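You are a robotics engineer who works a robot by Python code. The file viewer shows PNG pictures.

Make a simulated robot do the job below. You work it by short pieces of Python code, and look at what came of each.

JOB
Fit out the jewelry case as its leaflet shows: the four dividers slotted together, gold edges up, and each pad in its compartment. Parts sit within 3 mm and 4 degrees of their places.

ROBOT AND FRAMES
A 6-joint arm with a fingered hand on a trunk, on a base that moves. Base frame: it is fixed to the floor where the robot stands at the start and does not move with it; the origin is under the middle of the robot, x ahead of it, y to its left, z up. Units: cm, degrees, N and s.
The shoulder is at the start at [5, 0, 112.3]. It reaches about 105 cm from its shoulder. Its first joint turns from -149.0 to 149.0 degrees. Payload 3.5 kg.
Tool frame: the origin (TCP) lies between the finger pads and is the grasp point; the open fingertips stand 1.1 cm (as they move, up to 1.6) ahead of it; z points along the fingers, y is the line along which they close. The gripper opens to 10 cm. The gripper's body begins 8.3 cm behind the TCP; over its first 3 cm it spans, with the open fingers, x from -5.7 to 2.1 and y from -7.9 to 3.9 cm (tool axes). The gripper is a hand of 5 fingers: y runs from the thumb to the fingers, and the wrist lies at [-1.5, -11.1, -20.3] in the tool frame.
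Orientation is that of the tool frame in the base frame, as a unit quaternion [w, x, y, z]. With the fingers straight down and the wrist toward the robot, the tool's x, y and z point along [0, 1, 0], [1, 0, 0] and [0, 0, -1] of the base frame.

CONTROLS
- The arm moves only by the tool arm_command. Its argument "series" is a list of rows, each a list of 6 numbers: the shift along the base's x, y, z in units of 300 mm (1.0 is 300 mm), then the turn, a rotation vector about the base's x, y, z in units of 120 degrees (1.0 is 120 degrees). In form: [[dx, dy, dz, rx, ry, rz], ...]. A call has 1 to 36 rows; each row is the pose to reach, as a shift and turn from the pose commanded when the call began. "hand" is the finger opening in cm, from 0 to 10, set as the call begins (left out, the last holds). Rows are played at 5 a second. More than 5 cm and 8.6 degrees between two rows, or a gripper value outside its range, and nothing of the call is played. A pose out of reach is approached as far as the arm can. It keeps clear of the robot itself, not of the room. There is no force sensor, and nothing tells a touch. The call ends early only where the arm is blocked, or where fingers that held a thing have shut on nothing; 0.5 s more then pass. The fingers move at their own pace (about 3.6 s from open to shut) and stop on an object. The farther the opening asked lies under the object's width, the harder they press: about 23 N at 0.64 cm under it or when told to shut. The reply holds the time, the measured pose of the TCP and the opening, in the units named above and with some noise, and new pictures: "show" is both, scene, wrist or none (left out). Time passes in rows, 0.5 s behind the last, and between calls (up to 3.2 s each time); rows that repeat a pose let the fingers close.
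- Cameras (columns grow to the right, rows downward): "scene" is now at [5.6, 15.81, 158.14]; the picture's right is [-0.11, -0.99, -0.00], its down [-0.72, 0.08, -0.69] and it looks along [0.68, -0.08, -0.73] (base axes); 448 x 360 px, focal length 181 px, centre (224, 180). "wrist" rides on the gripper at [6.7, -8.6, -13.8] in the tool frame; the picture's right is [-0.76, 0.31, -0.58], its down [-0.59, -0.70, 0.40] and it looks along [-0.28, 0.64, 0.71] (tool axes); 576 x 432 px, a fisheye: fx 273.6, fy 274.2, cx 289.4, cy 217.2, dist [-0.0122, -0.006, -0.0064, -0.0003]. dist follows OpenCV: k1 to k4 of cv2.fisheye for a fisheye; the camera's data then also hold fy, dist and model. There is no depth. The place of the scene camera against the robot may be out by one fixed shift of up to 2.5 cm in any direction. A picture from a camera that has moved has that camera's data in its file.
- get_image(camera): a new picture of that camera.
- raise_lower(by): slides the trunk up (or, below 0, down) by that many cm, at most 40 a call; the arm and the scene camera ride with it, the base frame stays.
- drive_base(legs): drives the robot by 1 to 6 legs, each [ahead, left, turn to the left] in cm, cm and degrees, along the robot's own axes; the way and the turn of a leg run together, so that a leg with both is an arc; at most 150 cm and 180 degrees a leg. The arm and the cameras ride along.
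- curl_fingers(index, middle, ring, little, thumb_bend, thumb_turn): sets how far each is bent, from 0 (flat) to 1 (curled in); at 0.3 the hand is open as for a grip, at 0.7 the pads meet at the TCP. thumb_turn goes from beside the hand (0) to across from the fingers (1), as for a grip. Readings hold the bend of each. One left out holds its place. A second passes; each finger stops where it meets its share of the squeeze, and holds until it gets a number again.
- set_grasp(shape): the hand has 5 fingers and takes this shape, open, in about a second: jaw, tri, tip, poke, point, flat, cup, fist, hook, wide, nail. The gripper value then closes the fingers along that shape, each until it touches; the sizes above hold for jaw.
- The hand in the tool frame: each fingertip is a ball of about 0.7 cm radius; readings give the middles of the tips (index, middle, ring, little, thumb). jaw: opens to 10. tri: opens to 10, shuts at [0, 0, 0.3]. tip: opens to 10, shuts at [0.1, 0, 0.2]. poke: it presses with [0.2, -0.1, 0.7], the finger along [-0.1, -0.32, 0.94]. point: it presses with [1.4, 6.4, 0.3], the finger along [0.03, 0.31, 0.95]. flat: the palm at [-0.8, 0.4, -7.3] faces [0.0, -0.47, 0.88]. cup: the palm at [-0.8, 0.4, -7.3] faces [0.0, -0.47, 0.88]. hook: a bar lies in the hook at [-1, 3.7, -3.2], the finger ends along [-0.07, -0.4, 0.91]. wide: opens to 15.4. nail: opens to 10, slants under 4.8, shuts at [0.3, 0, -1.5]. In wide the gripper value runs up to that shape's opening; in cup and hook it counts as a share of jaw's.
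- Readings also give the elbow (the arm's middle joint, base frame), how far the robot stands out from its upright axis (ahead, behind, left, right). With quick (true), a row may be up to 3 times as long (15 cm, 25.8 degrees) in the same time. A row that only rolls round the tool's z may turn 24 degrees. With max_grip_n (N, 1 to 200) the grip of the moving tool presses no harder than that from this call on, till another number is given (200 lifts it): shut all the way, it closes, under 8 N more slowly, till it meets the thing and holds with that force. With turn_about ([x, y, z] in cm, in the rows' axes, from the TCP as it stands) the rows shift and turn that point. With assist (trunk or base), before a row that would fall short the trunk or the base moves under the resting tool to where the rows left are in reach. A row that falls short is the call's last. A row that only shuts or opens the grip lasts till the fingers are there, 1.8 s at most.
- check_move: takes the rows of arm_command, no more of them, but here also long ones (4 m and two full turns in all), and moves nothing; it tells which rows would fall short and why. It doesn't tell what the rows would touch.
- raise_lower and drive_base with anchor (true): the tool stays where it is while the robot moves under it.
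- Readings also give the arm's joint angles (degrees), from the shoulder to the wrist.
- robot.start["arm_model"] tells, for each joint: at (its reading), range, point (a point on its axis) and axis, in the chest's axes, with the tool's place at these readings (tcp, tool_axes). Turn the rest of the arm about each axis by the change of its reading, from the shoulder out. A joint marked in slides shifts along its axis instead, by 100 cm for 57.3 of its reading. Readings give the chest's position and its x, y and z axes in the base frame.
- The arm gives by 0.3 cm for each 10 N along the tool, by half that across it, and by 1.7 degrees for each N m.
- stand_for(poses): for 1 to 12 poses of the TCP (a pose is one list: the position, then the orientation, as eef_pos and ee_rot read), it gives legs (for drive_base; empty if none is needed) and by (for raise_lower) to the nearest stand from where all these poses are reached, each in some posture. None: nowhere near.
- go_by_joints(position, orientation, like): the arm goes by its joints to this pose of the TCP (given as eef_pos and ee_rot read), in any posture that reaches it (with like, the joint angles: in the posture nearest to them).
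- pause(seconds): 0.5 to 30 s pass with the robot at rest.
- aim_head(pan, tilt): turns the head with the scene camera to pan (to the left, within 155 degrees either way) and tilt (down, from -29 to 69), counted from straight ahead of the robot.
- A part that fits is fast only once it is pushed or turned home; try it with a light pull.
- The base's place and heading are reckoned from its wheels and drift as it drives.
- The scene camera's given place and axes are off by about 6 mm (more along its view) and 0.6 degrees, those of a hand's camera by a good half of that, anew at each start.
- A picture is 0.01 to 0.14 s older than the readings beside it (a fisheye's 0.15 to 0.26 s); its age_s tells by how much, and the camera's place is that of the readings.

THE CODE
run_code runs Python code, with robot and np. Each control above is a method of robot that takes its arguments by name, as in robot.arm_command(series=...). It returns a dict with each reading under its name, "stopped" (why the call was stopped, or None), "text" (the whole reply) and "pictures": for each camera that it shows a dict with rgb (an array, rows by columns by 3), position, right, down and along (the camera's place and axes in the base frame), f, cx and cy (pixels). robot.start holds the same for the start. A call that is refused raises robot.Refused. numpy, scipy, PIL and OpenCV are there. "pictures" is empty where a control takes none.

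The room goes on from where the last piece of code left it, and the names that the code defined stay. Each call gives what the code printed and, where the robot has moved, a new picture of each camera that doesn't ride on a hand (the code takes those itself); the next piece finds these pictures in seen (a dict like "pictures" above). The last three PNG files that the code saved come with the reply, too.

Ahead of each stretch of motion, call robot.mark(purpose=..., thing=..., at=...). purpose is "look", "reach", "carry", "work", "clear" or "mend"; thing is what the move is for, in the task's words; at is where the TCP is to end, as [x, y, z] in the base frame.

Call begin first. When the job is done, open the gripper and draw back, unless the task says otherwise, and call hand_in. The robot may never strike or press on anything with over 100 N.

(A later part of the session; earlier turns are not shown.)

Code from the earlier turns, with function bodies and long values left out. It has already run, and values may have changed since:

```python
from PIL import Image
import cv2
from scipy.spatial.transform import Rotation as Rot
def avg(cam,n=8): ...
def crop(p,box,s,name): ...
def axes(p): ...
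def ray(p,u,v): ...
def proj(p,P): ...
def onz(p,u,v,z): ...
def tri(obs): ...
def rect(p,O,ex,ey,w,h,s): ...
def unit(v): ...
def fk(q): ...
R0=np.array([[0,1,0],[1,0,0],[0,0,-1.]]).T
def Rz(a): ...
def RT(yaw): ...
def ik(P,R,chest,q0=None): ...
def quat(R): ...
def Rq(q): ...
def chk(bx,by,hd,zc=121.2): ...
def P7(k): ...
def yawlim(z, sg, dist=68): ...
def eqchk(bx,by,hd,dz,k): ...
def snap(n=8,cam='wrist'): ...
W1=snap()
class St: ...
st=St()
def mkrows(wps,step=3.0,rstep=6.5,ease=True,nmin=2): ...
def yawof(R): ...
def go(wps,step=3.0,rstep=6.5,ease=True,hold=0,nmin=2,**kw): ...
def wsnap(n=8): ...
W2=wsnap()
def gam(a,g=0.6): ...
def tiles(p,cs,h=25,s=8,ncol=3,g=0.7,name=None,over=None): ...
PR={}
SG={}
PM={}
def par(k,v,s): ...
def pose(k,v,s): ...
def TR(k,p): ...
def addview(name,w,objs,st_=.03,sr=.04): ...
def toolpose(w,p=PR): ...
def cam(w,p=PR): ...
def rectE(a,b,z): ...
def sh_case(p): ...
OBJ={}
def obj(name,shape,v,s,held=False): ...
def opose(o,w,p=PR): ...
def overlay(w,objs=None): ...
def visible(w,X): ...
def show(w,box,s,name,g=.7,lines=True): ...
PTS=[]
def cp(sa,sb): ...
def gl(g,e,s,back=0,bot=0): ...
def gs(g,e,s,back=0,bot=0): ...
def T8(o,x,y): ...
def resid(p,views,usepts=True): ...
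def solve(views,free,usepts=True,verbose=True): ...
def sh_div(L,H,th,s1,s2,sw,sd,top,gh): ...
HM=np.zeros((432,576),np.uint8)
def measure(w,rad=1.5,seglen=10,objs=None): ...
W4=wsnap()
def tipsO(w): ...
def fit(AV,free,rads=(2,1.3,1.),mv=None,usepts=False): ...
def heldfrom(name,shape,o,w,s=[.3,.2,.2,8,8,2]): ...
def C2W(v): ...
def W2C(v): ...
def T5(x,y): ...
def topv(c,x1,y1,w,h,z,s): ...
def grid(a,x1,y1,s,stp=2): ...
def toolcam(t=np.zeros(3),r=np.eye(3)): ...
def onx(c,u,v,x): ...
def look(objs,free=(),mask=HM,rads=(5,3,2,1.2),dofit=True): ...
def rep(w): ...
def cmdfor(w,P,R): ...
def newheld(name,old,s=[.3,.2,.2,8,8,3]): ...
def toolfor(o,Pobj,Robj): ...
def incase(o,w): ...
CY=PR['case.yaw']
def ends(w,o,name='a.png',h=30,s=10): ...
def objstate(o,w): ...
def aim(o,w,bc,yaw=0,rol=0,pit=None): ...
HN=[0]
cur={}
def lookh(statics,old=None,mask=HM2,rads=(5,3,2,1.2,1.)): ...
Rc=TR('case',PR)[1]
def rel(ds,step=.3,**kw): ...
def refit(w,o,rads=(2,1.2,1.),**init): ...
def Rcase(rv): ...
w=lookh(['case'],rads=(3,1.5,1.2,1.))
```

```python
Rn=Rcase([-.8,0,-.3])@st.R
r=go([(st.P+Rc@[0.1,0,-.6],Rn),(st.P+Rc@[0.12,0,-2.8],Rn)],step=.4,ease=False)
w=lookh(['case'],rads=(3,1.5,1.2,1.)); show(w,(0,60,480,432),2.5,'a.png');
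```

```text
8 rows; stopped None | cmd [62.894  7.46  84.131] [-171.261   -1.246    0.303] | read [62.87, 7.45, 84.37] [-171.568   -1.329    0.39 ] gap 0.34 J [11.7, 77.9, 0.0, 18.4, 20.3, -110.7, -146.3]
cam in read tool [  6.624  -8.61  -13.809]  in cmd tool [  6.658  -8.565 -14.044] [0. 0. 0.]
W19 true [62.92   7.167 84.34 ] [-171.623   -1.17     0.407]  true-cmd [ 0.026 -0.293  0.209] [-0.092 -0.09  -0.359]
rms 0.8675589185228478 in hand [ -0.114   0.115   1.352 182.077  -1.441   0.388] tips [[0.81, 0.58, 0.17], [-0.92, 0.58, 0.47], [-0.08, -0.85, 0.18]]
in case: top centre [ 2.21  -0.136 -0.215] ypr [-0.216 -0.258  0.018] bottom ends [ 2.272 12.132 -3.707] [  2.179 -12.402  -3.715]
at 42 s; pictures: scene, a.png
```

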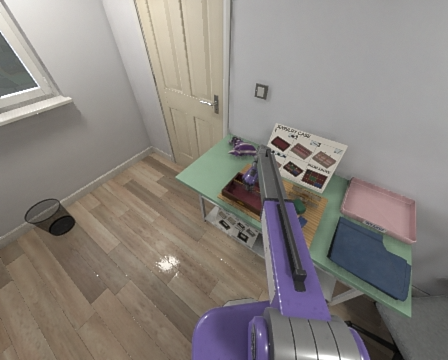

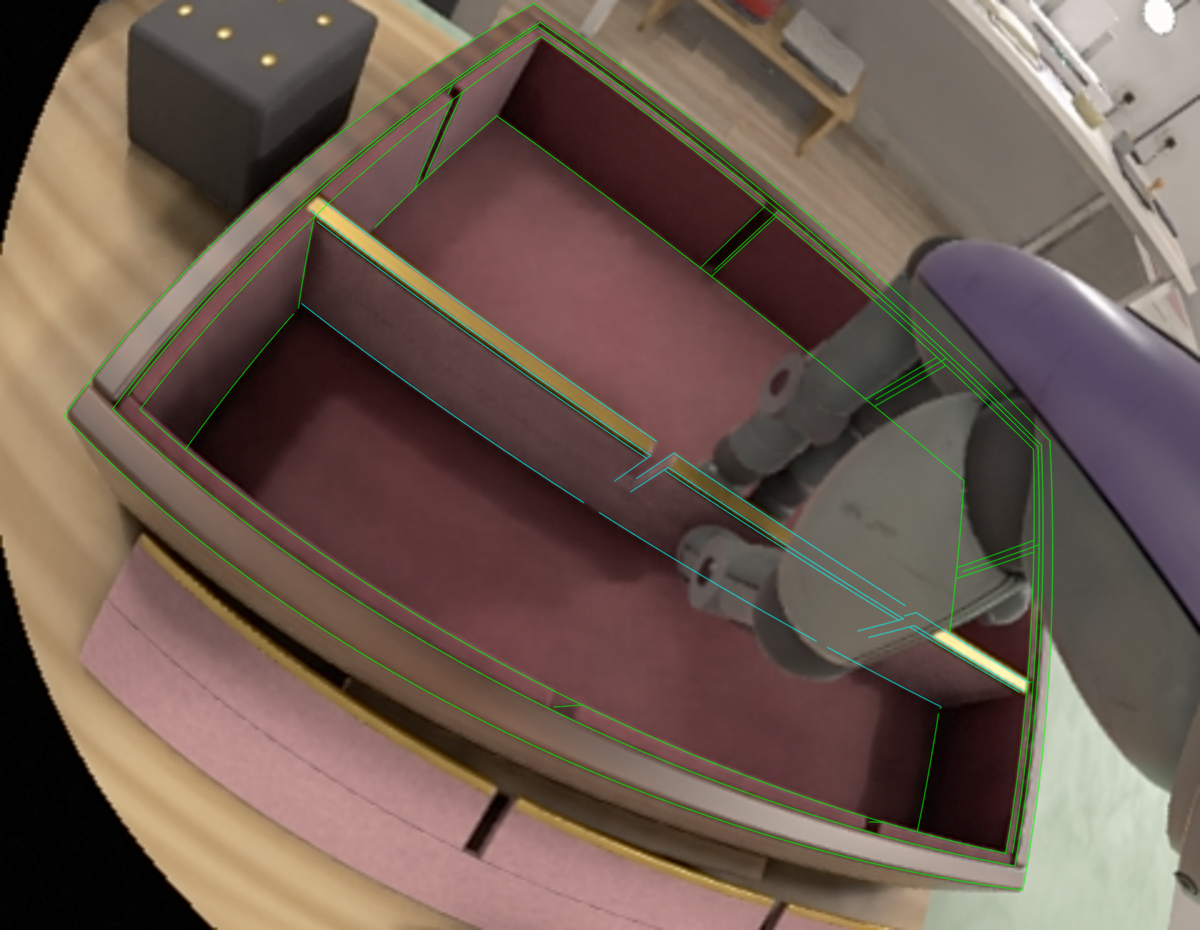

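```python
robot.mark(purpose='work',thing='far long divider',at=[62.9,7.4,84.2])
r=rel([(0,.12,-.25)],step=.2)
w=lookh(['case'],rads=(2,1.2,1.)); 
c,O=overlay(w); cs=[proj(c,C2W(q)) for q in [(2.2,-12,-.8),(2.2,-2.6,-.8),(2.2,12,-1)]]
Image.fromarray(np.vstack([tiles(c,cs,h=20,s=10),tiles(c,cs,h=20,s=10,over=O)])).save('a.png')
```

```text
2 rows; stopped None | cmd [62.872  7.578 83.881] [-171.261   -1.246    0.303] | read [62.99, 7.54, 84.1] [-171.568   -1.329    0.39 ] gap 0.4 J [11.7, 77.9, 0.0, 18.5, 20.2, -110.6, -146.3]
cam in read tool [  6.604  -8.612 -13.849]  in cmd tool [  6.688  -8.703 -14.067] [0. 0. 0.]
W20 true [63.015  7.267 84.24 ] [-171.448   -1.311    0.609]  true-cmd [ 0.144 -0.311  0.359] [-0.313  0.018 -0.18 ]
rms 0.7314201501597195 in hand [ -0.114   0.163   1.463 182.151  -1.304   0.358] tips [[0.81, 0.58, 0.17], [-0.9, 0.65, 0.42], [-0.12, -0.76, 0.22]]
in case: top centre [ 2.327 -0.097 -0.203] ypr [ 0.036  0.028 -0.207] bottom ends [ 2.317 12.157 -3.744] [  2.333 -12.376  -3.655]
at 42 s; pictures: scene, a.png
```

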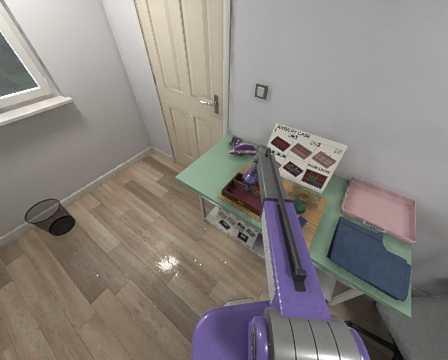

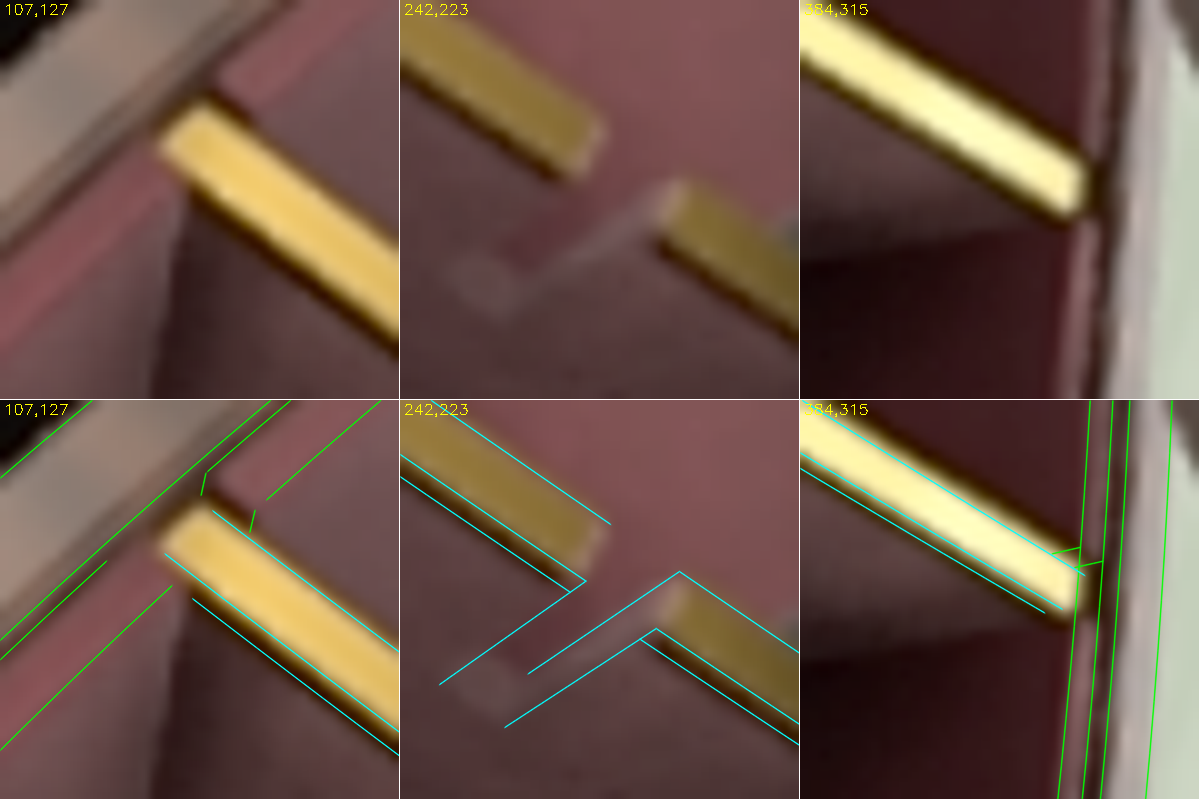

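```python
zt=PR['L2.z']
c1=cam(W1)
e={k:onz(c1,uv[0]/2,uv[1]/2,zt) for k,uv in {'S1L':(371,339),'S1R':(415,503),'S2L':(424,335),'S2R':(472,488)}.items()}
obj('S1','S',[*((e['S1L']+e['S1R'])/2),CY+180,0,0],[1,1,.3,2,.5,.1]); obj('S2','S',[*((e['S2L']+e['S2R'])/2),CY,0,0],[1,1,.3,2,.5,.1]); par('SL',8.28,.3)
for w_ in (W1,W2,W4): w_['objs']+=['S1','S2']
fit(['W1'],['S1','S2','SL'],rads=(2.5,1.5))
fit(['W1','W2','W4'],['S1','S2','SL'],rads=(2,1.3,1))
for k in('S1','S2'): incase(k,W1)
t,R=TR('L1f',PR)
for y in (12.26,-12.26):
    for z in (0,-3.5): print(y,z,W2C(t+R@[.205,y,z]))
a=show(W1,(160,155,250,270),6,None); b=show(W4,(370,310,460,425),6,None); Image.fromarray(np.hstack([a,b])).save('a.png')
def RTt(yaw,tilt): return RT(yaw)@Rot.from_euler('x',tilt,degrees=True).as_matrix()   # tilt>0: wrist swings to the finger side
print(RTt(CY-90,75)@[-1.5,-11.1,-20.3])
def chkpath(wps):
    rows=mkrows(wps,step=25,rstep=25); return robot.check_move(series=rows)['text'].split('\n')[0]
zm=zt-PR['H']; ZM=zm-PR['case.z']; print('ZM',ZM)
up_=(st.P+[0,0,5],st.R)
print(chkpath([up_,(C2W([11.9,-15,3]),RT(CY+90)),(C2W([11.9,-15,ZM+1.2]),RT(CY+90)),(C2W([11.9,2,ZM+1.2]),RT(CY+90)),(C2W([11.9,5,2]),RT(CY+70)),(C2W([12.5,16.5,ZM+4]),RT(CY)),(C2W([12.5,16.5,ZM+.4]),RT(CY))]))
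print(chkpath([up_,(C2W([-1.3,4,4]),RT(CY+90)),(C2W([-1.3,0,7]),RTt(CY,20)),(C2W([-1.3,-2,7]),RTt(CY-90,75)),(C2W([-1.3,0,.2]),RTt(CY-90,75)),(C2W([-1.3,4,.2]),RTt(CY-90,80))]))
```

```text
rms 1.0648289284524455 303
S1 [ 79.558 -17.229  84.813 190.766   0.148   0.001] +- [0.101 0.148 0.269 0.164 0.416 0.1  ]
S2 [ 85.501 -16.06   84.71   10.631  -0.21    0.001] +- [0.135 0.154 0.266 0.211 0.43  0.1  ]
SL=8.280(0.073)
rms 0.6824821496973128 919
S1 [ 79.613 -17.211  84.743 190.664   0.185  -0.009] +- [0.03  0.051 0.048 0.095 0.297 0.096]
S2 [ 85.427 -16.088  84.889  10.673   0.029  -0.015] +- [0.044 0.048 0.057 0.14  0.353 0.098]
SL=8.297(0.036)
in case: top centre [ 13.959 -27.074  -1.159] ypr [179.984   0.187  -0.003] bottom ends [ 13.968 -35.371  -4.656] [ 13.972 -18.777  -4.655]
in case: top centre [ 19.88  -27.048  -1.013] ypr [-0.007  0.027 -0.021] bottom ends [ 19.879 -18.752  -4.512] [ 19.877 -35.346  -4.506]
12.26 0 [10.889 12.983 -3.386]
12.26 -3.5 [14.28  12.782 -4.227]
-12.26 0 [  9.422 -11.493  -3.456]
-12.26 -3.5 [ 12.814 -11.694  -4.296]
[  1.627 -16.723  15.976]
ZM -4.594120140742717
every row is in reach
every row is in reach
at 42 s; pictures: scene, a.png
```

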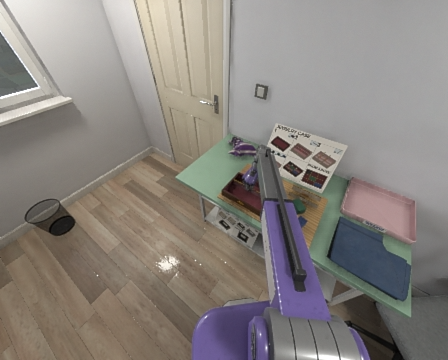

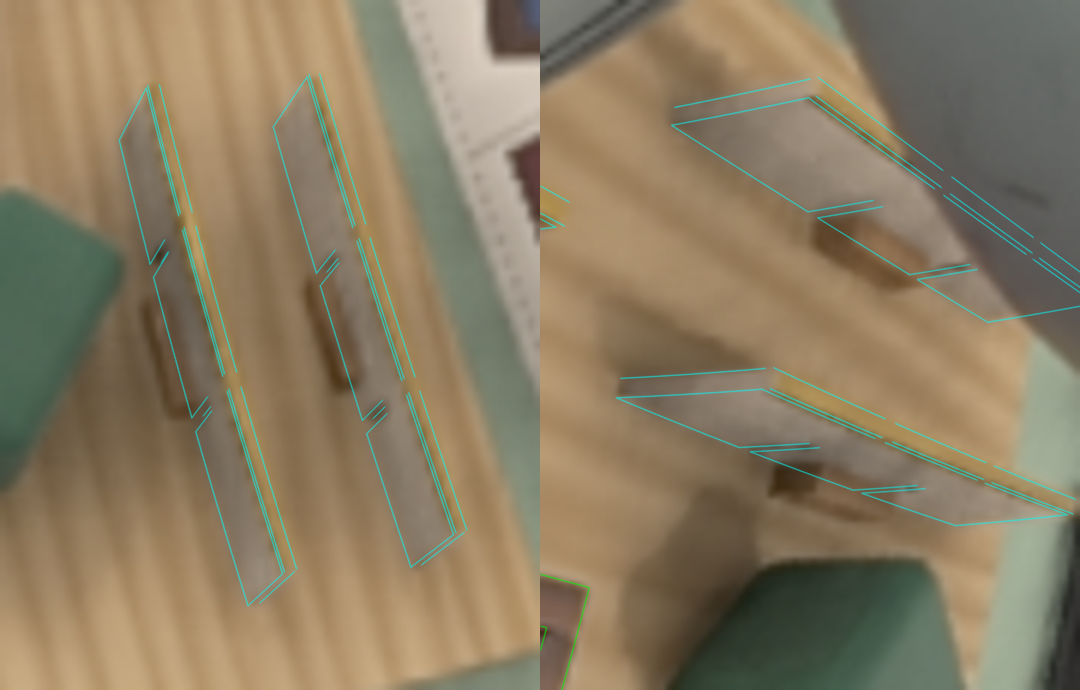

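```python
robot.mark(purpose='clear',thing='far long divider',at=list(map(float,st.P+[0,0,5.5])))
r=go([(st.P+[0,0,.25],st.R)],nmin=1,hold=3,hand=2.6)
robot.mark(purpose='mend',thing='fallen long divider',at=list(map(float,C2W([11.9,-15.2,ZM+1.15]))))
r=go([(st.P+[0,0,3],st.R),(C2W([4,-3,4.2]),RT(CY+165)),(C2W([11.3,-14.2,3.5]),RT(CY+95)),(C2W([11.9,-15.2,ZM+3.5]),RT(CY+90))],step=2.2,rstep=7.5); print(r['fingertips'])
obj('LB','L',[*C2W([2.25,-.05,-.2]),CY,0,0],[.2,.2,.2,.5,2,.5])
w=look(['case','LB','L1f'],['LB']); W21=w
show(w,(0,0,480,432),2.4,'a.png');
```

```text
5 rows; stopped None | cmd [62.872  7.578 84.131] [-171.261   -1.246    0.303] | read [62.96, 7.63, 84.09] [-171.568   -1.329    0.39 ] gap 2.22 J [11.6, 77.8, 0.0, 18.5, 20.3, -110.5, -146.2]
17 rows; stopped None | cmd [75.39  -5.924 84.809] [100.68   0.     0.  ] | read [75.52, -5.84, 84.83] [100.555   0.104   0.125] gap 2.34 J [32.1, 76.9, 0.0, 12.9, 38.1, -74.0, -90.4]
[[0.83, 2.02, 0.46], [-0.85, 1.97, 0.42], [-2.4, -1.79, -4.14], [-3.31, -1.62, -4.88], [-0.02, -2.05, 0.28]]
cam in read tool [  6.781  -8.797 -13.869]  in cmd tool [  6.627  -8.698 -13.921] [0. 0. 0.]
rms 0.9352939501051953 306
LB [63.083  6.969 85.886 10.697  0.048 -0.58 ] +- [0.053 0.173 0.119 0.106 0.3   0.405]
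W21 [-0.049  0.069  0.199 -0.077  0.021 -0.14 ] +- [0.014 0.016 0.021 0.039 0.057 0.042]

W21 true [75.472 -6.023 85.108] [100.515   0.178   0.163]  true-cmd [ 0.082 -0.099  0.3  ] [-0.204  0.127 -0.165]
at 48 s; pictures: scene, a.png
```

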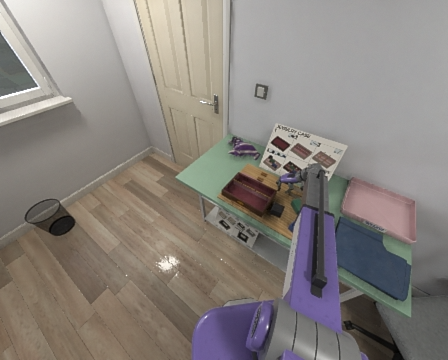

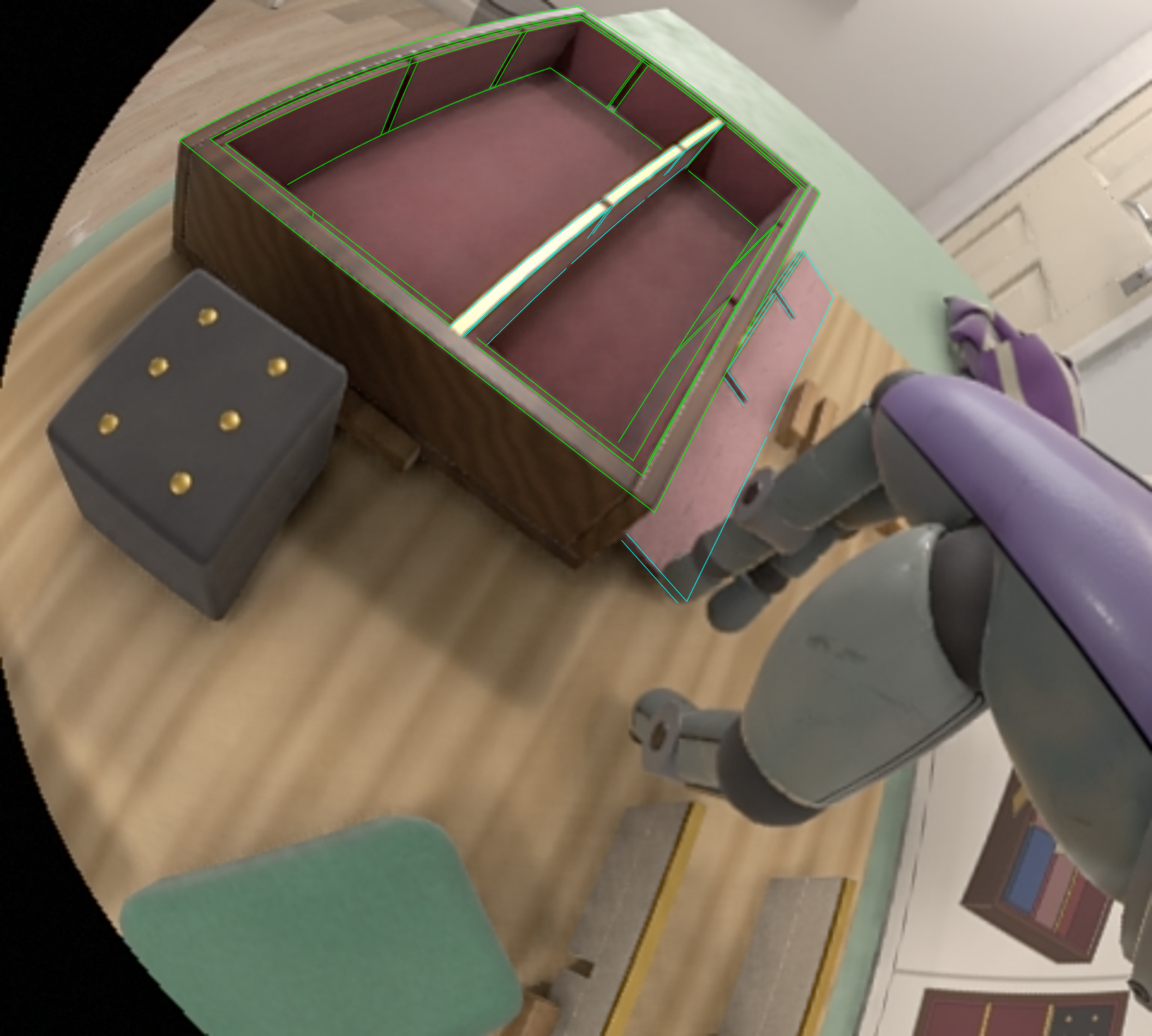

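```python
off=np.array([0.05,-.1,.2])
r=go([(C2W([11.85,-15.1,ZM+1.2])-off,RT(CY+90)),(C2W([11.85,-14.2,ZM+1.17])-off,RT(CY+90)),(C2W([11.85,-10,ZM+1.17])-off,RT(CY+90))],step=.8)
print(r['fingertips'])
def lookf(statics,old,dc,mask=HM,s=[1,1,.5,8,15,3],rads=(5,3,2,1.2,1.)):
    HN[0]+=1; n='F%d_'%HN[0]; v=np.array([PR[old+'.'+k] for k in ['x','y','z','yaw','pit','rol']]); v[:3]+=Rc@np.array(dc,float); obj(n,OBJ[old][0],v,s)
    w=look(statics,mask=mask,dofit=False); vn=w['name']
    for k in('yaw','pit','rol'): SG[vn+'.'+k]=.3
    for rad in (5,3,2,1.2): measure(w,rad); solve([vn],[vn],verbose=False)
    w['objs'].append(n)
    for rad in rads: measure(w,rad,objs=[n]); solve([vn],[n],verbose=False)
    cur.update(o=n,w=w); rep(w); print('TCP in case',W2C(toolpose(w)[0])); flat(n,w); return w
def flat(n,w):
    t,R=opose(n,w); print(n,'centre',W2C(t+R@[0,0,-1.75]),'ypr',Rot.from_matrix(Rc.T@R).as_euler('ZXY',degrees=True),'(yaw, long-axis slope, pitch)')
    for y in (12.26,-12.26): print('  gold',W2C(t+R@[.205,y,0]),'bottom',W2C(t+R@[.205,y,-3.5]))
w=lookf(['case'],'L1f',[0,4.3,0]); show(w,(120,0,460,360),3.2,'a.png');
```

```text
11 rows; stopped None | cmd [74.327 -0.724 82.279] [100.68   0.     0.  ] | read [74.37, -0.81, 82.44] [100.555   0.218   0.135] gap 2.26 J [27.8, 75.3, 0.0, 13.8, 38.2, -70.1, -88.1]
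[[0.83, 2.02, 0.46], [-0.85, 1.97, 0.42], [-2.4, -1.79, -4.14], [-3.31, -1.62, -4.88], [-0.02, -2.05, 0.28]]
cam in read tool [  6.655  -8.736 -13.771]  in cmd tool [  6.615  -8.762 -13.981] [0. 0. 0.]
W22 true [74.419 -1.045 82.462] [100.67    0.285   0.118]  true-cmd [ 0.092 -0.322  0.182] [-0.302  0.064 -0.01 ]
TCP in case [ 11.85  -10.226  -3.442]
F10_ centre [11.853  3.855 -3.352] ypr [ -5.932  -0.981 -79.722] (yaw, long-axis slope, pitch)
  gold [11.444 16.23  -3.048] bottom [14.869 15.864 -3.673]
  gold [ 8.911 -8.155 -2.629] bottom [12.335 -8.521 -3.253]
at 50 s; pictures: scene, a.png
```

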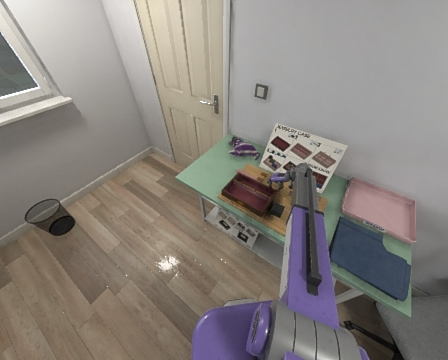

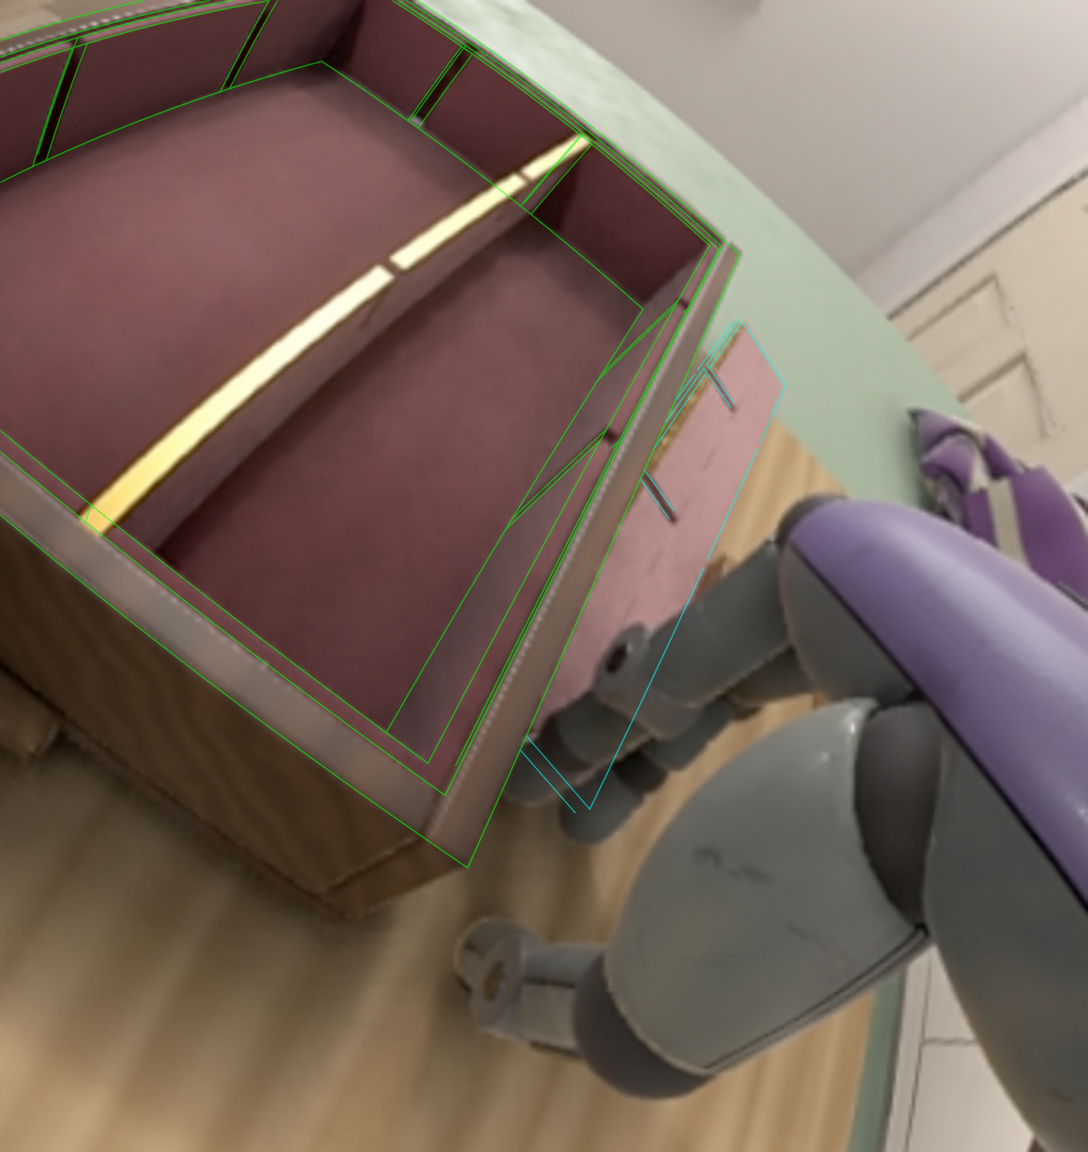

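```python
r=rel([(0.05,8.5,0)],step=1.0)
v=[PR['L1f.'+k] for k in ['x','y','z','yaw','pit','rol']]
w=lookf(['case','LB'],'L1f',[.3,12.6,0],s=[1,.3,.15,8,15,.5]); show(w,(120,0,460,360),3.2,'a.png');
```

```text
9 rows; stopped None | cmd [72.801  7.638 82.28 ] [100.68   0.     0.  ] | read [72.69, 7.53, 82.38] [100.555   0.114   0.011] gap 2.3 J [21.2, 75.7, 0.0, 15.1, 37.9, -66.4, -82.4]
cam in read tool [  6.555  -8.551 -13.662]  in cmd tool [  6.7    -8.596 -13.78 ] [0. 0. 0.]
W23 true [72.721  7.361 82.453] [100.595   0.695  -0.016]  true-cmd [-0.079 -0.277  0.173] [-0.68  -0.144 -0.085]
TCP in case [11.74  -1.65  -3.451]
F11_ centre [12.58  13.007 -4.408] ypr [ -3.019   0.009 -88.603] (yaw, long-axis slope, pitch)
  gold [11.483 25.342 -4.159] bottom [14.978 25.157 -4.244]
  gold [10.192  0.856 -4.163] bottom [13.686  0.671 -4.248]
at 53 s; pictures: scene, a.png
```

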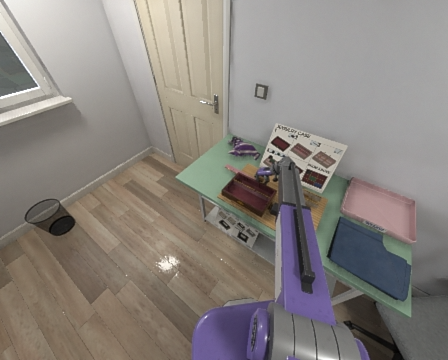

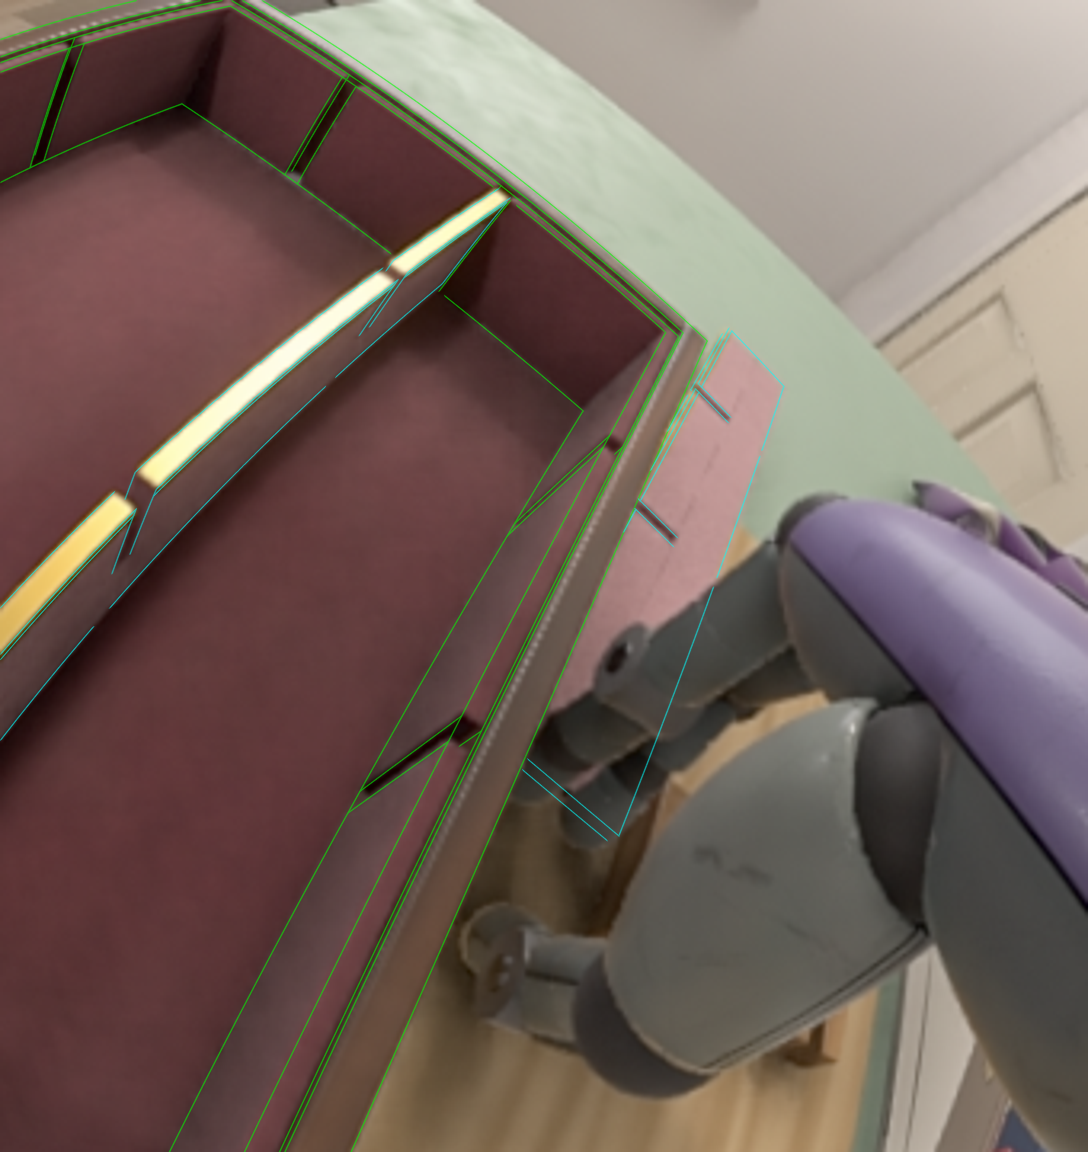

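```python
r=rel([(0.2,3.9,0)],step=.8)
robot.mark(purpose='mend',thing='fallen long divider',at=list(map(float,C2W([12.8,16.9,ZM+.5]))))
r=go([(st.P+Rc@[0.1,-.5,.6],st.R),(st.P+Rc@[0.4,-.3,4.3],st.R),(C2W([12.6,7,1.8]),RT(CY+65)),(C2W([12.8,15.5,1.5]),RT(CY+8)),(C2W([12.8,16.9,ZM+3.5]),RT(CY-3))],step=1.8,rstep=7.5,hand=5.2); print(r['fingertips'])
HM3=HM.copy(); cv2.fillPoly(HM3,[np.array([(250,300),(250,340),(300,352),(330,300),(300,195),(275,215),(275,250)])],1)
w=lookf(['case','LB'],cur['o'],[.2,3.9,-.1],s=[1,1,.2,8,2,4],mask=HM3); show(w,(0,60,480,432),2.5,'a.png');
```

```text
5 rows; stopped None | cmd [72.275 11.508 82.28 ] [100.68   0.     0.  ] | read [72.22, 11.4, 82.37] [100.669   0.456   0.043] gap 2.26 J [18.3, 76.1, 0.0, 16.0, 37.3, -65.2, -79.7]
17 rows; stopped None | cmd [70.325 25.786 84.812] [7.68 0.   0.  ] | read [70.27, 25.8, 84.84] [7.704 0.065 0.248] gap 5.25 J [-2.1, 78.4, 0.0, 17.7, -31.8, -55.3, 59.7]
[[0.85, 3.24, 0.45], [-0.9, 3.3, 0.41], [-2.4, -1.79, -4.14], [-3.31, -1.62, -4.88], [-0.03, -3.35, 0.25]]
cam in read tool [  6.619  -8.594 -13.742]  in cmd tool [  6.577  -8.634 -13.808] [0. 0. 0.]
W24 true [70.016 25.563 84.965] [7.789 0.273 0.244]  true-cmd [-0.31  -0.223  0.154] [0.205 0.303 0.109]
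TCP in case [12.454 16.738 -0.94 ]
F12_ centre [12.283 16.886 -4.194] ypr [ -1.14   -0.59  -84.349] (yaw, long-axis slope, pitch)
  gold [10.806 29.181 -3.944] bottom [14.289 29.108 -4.289]
  gold [10.318  4.667 -3.691] bottom [13.801  4.594 -4.036]
at 58 s; pictures: scene, a.png
```

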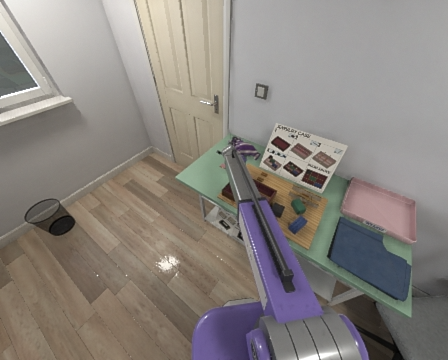

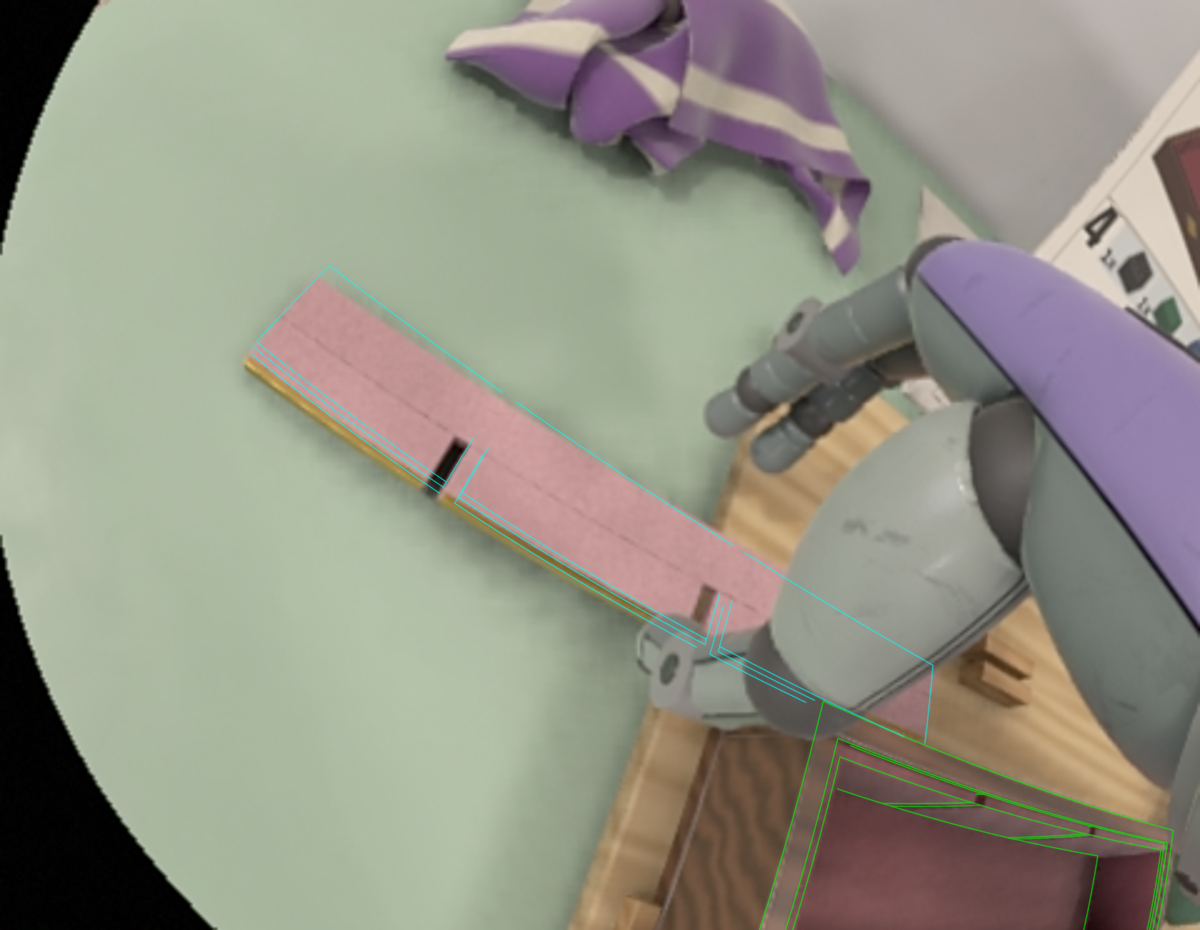

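```python
BASE={}
def TR(k,p):
    R=Rot.from_euler('ZYX',[p[k+'.yaw'],p[k+'.pit'],p[k+'.rol']],degrees=True).as_matrix()
    if k in BASE: R=R@BASE[k]
    return np.array([p[k+'.x'],p[k+'.y'],p[k+'.z']]),R
FL=Rot.from_euler('y',-90,degrees=True).as_matrix()
_newheld=newheld
def newheld(name,old,s=[.3,.2,.2,8,8,3]):
    _newheld(name,old,s)
    if old in BASE: BASE[name]=BASE[old]
W24=w
obj('Fa_','L',[*C2W([10.4,17,ZM+.1]),CY,0,-2.5],[1,1,1,5,.2,3]); BASE['Fa_']=FL; W24['objs']=['case','LB','Fa_']
def addpts(vn,o,lst,T,sg=.5):
    for (y,z),uv in lst: PTS.append((vn,o,(lambda y,z:lambda p:(p['th']/2,y,z))(y,z),*T(*uv),sg))
T25=lambda x,y:(x/2.5,60+y/2.5)
PTS.clear(); L_=PR['LL']
addpts('W24','Fa_',[((L_,0),(246,358)),((L_,-3.5),(319,276)),((-L_,-3.5),(934,665)),((5.8,-1.75),(463,439.5)),((-2.58,-1.75),(710.5,588))],T25)
solve(['W24'],['Fa_']); PTS.clear(); 
fit(['W24'],['W24','Fa_'],rads=(1.5,1.)); rep(W24); flat('Fa_',W24)
show(W24,(60,130,420,432),3,'a.png')
c=cam(W24); tiles(c,[(250,375),(238,415),(295,250),(105,195)],h=20,s=12,ncol=2,name='b.png');
```

```text
rms 0.9123642510542069 130
Fa_ [68.08  25.805 81.231  9.001  0.026 -4.016] +- [0.046 0.034 0.05  0.247 0.198 0.336]

rms 0.793699330918734 193
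W24 [-0.196 -0.132  0.184  0.063  0.307 -0.092] +- [0.01  0.01  0.017 0.043 0.144 0.087]
Fa_ [68.12  25.836 81.334  9.578 -0.191 -4.469] +- [0.015 0.012 0.031 0.094 0.185 0.158]

W24 true [70.023 25.562 84.954] [7.78  0.39  0.284]  true-cmd [-0.302 -0.225  0.143] [0.228 0.425 0.099]
Fa_ centre [12.391 17.323 -4.566] ypr [ -1.116  -4.474 -90.193] (yaw, long-axis slope, pitch)
  gold [10.88  29.593 -5.324] bottom [14.379 29.526 -5.313]
  gold [10.403  5.153 -3.411] bottom [13.903  5.086 -3.4  ]
at 58 s; pictures: a.png, b.png
```

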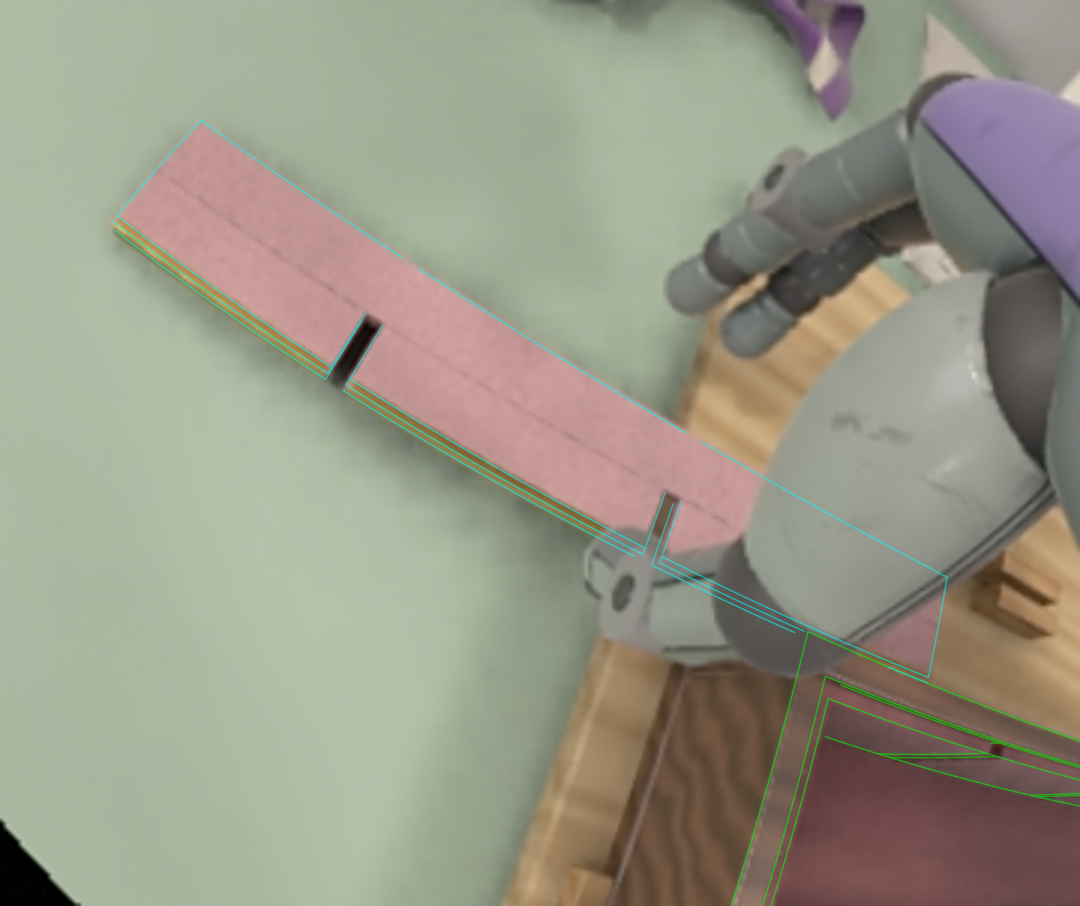

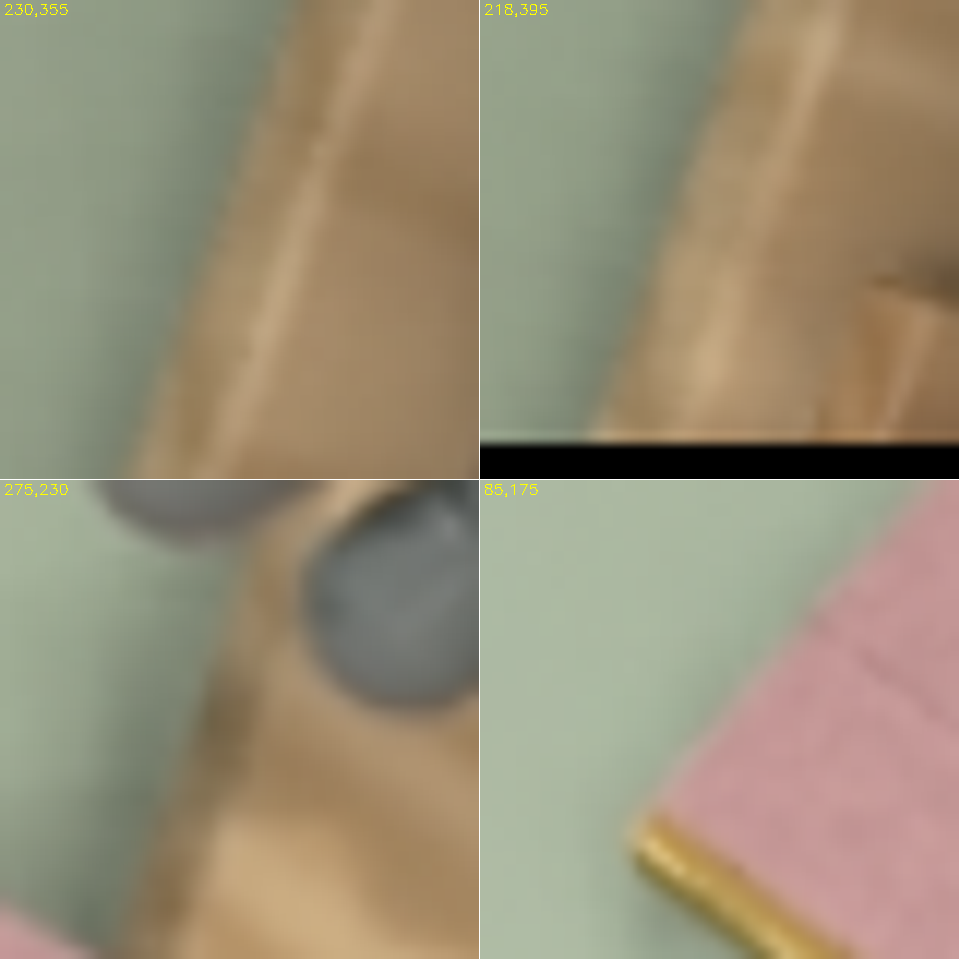

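```python
t,R=TR('Fa_',PR); Pc=t+R@[0,0,-1.75]; M=R@FL.T
Rg=M@R0@Rot.from_euler('x',-1.5,degrees=True).as_matrix(); Pg=Pc+M@[0,0,.27]
print(W2C(Pg),[np.round(M.T@(Pg+Rg@np.array(q)-Pc),2) for q in([.85,2.4,.43],[-.9,2.4,.4],[0,-2.4,.3])])
r=go([cmdfor(W24,Pg,Rg)],step=1.2)
def lookF(statics,o,mask=HM3,free=False):
    w=look(list(statics)+[o],mask=mask,dofit=False); vn=w['name']
    for k in('yaw','pit','rol'): SG[vn+'.'+k]=.3
    for rad in (5,3,2,1.2): measure(w,rad); solve([vn],[vn],verbose=False)
    rep(w); cur.update(o=o,w=w); print('rms',np.sqrt(np.mean(resid(PR,[vn])**2))); tipsin(o,w); return w
def tipsin(o,w):
    t,R=opose(o,w); P,Rt=toolpose(w); print('tips in plate frame',[np.round(R.T@(P+Rt@np.array(w['read']['fingertips'][i])-t),2) for i in(0,1,4)])
w=lookF(['case','LB'],'Fa_'); show(w,(60,130,460,432),3,'a.png');
```

```text
[12.391 17.345 -4.297] [array([ 2.41,  0.85, -0.1 ]), array([ 2.41, -0.9 , -0.07]), array([-2.39,  0.  , -0.09])]
4 rows; stopped None | cmd [70.143 26.372 81.466] [ 9.628 -2.083 -4.752] | read [70.1, 26.24, 81.45] [ 9.499 -1.975 -4.638] gap 5.25 J [-3.6, 75.9, 0.0, 18.6, -37.1, -55.4, 60.7]
cam in read tool [  6.707  -8.527 -13.769]  in cmd tool [  6.577  -8.55  -13.776] [0. 0. 0.]
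W25 true [69.8   26.118 81.511] [ 9.504 -1.756 -4.519]  true-cmd [-0.343 -0.254  0.045] [ 0.175  0.362 -0.116]
rms 0.8463616090570955
tips in plate frame [array([-0.19,  0.82, -4.96]), array([-0.15, -0.93, -5.01]), array([-0.17, -0.03,  1.64])]
at 60 s; pictures: scene, a.png
```

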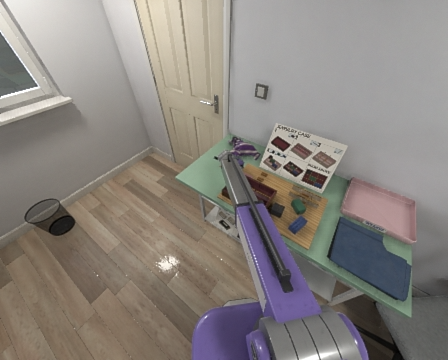

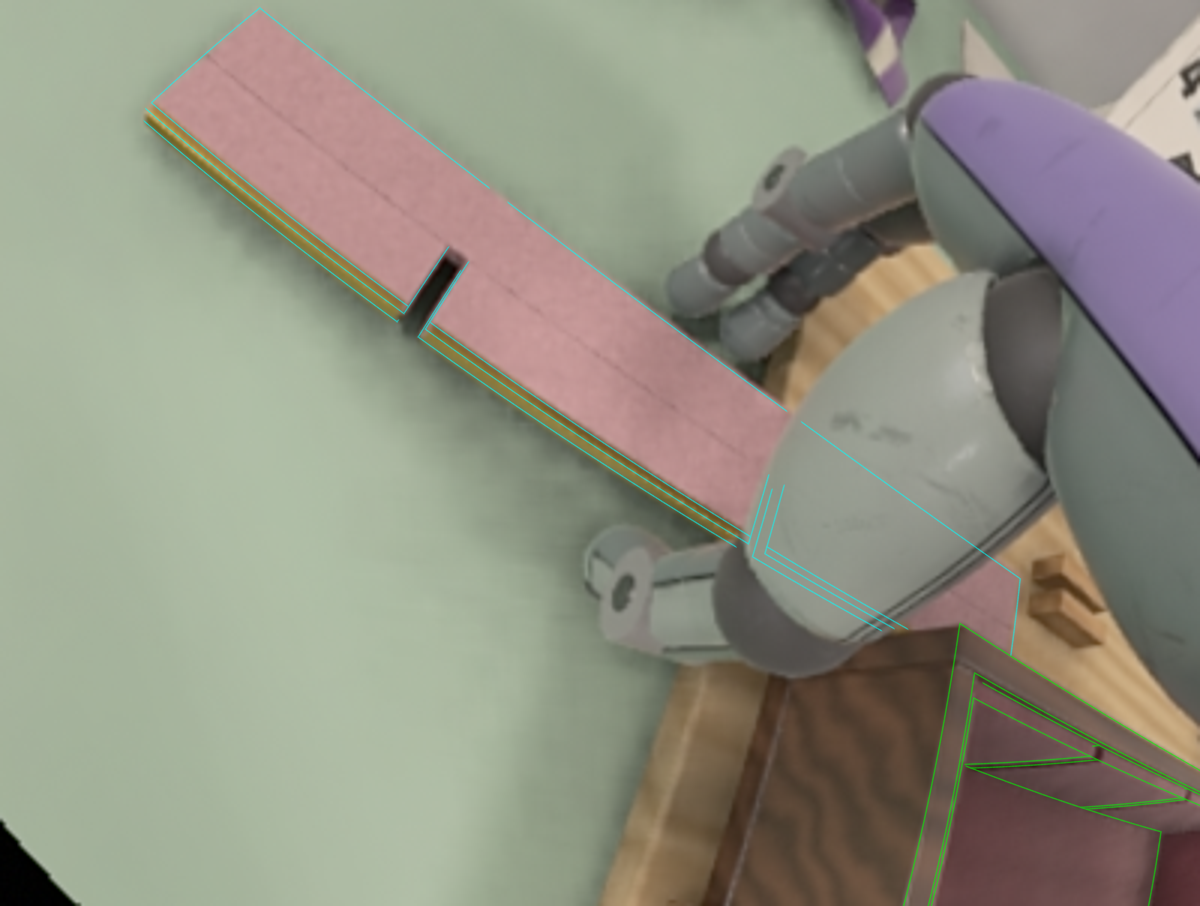

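```python
r=go([(st.P+[0,0,.2],st.R)],nmin=1,hand=0,max_grip_n=5,hold=7); print(r['fingertips'],r['bend'])
w=look(['case','LB'],mask=HM,dofit=False); vn=w['name']
def clone(n,old,s):
    obj(n,OBJ[old][0],[PR[old+'.'+k] for k in ['x','y','z','yaw','pit','rol']],s)
    if old in BASE: BASE[n]=BASE[old]
clone('Fb_','Fa_',[.5,.5,.5,5,10,3]); w['objs'].append('Fb_')
for k in ['x','y','z','yaw','pit','rol']: PR[vn+'.'+k]=PR['W25.'+k]
fit([vn],[vn,'Fb_'],rads=(3,2,1.2,1)); rep(w); flat('Fb_',w); tipsin('Fb_',w); W26=w
show(w,(60,110,460,432),3,'a.png');
```

```text
9 rows; stopped None | cmd [70.143 26.372 81.666] [ 9.628 -2.083 -4.752] | read [70.18, 26.2, 81.63] [ 9.499 -1.975 -4.638] gap 3.09 J [-3.5, 76.0, 0.0, 18.6, -37.0, -55.4, 60.6]
[[0.93, 2.01, 0.45], [-0.82, 2.03, 0.37], [-2.28, -1.95, -5.08], [-3.09, -1.77, -6.0], [0.01, -2.79, 0.3]] [0.6, 0.6, 0.99, 1.0, 0.55, 1.0]
cam in read tool [  6.735  -8.561 -13.602]  in cmd tool [  6.555  -8.512 -13.582] [0. 0. 0.]
rms 0.6490645322666746 113
W26 [-0.241 -0.159  0.228  0.001  0.022  0.008] +- [0.048 0.077 0.054 0.08  0.115 0.1  ]
Fb_ [ 68.681  25.82   80.409  11.488 -27.589  -4.235] +- [0.056 0.077 0.073 0.136 1.013 0.245]

W26 true [69.922 26.04  81.651] [ 9.513 -1.975 -4.537]  true-cmd [-0.221 -0.332 -0.016] [ 0.193  0.142 -0.107]
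Fb_ centre [12.741 17.259 -4.686] ypr [  -1.156   -3.758 -117.655] (yaw, long-axis slope, pitch)
  gold [11.342 29.482 -6.119] bottom [14.444 29.526 -4.498]
  gold [10.849  5.02  -4.512] bottom [13.95   5.064 -2.891]
tips in plate frame [array([-0.78,  0.85, -3.3 ]), array([-0.69, -0.9 , -3.36]), array([ 1.45, -0.06,  0.95])]
at 62 s; pictures: scene, a.png
```

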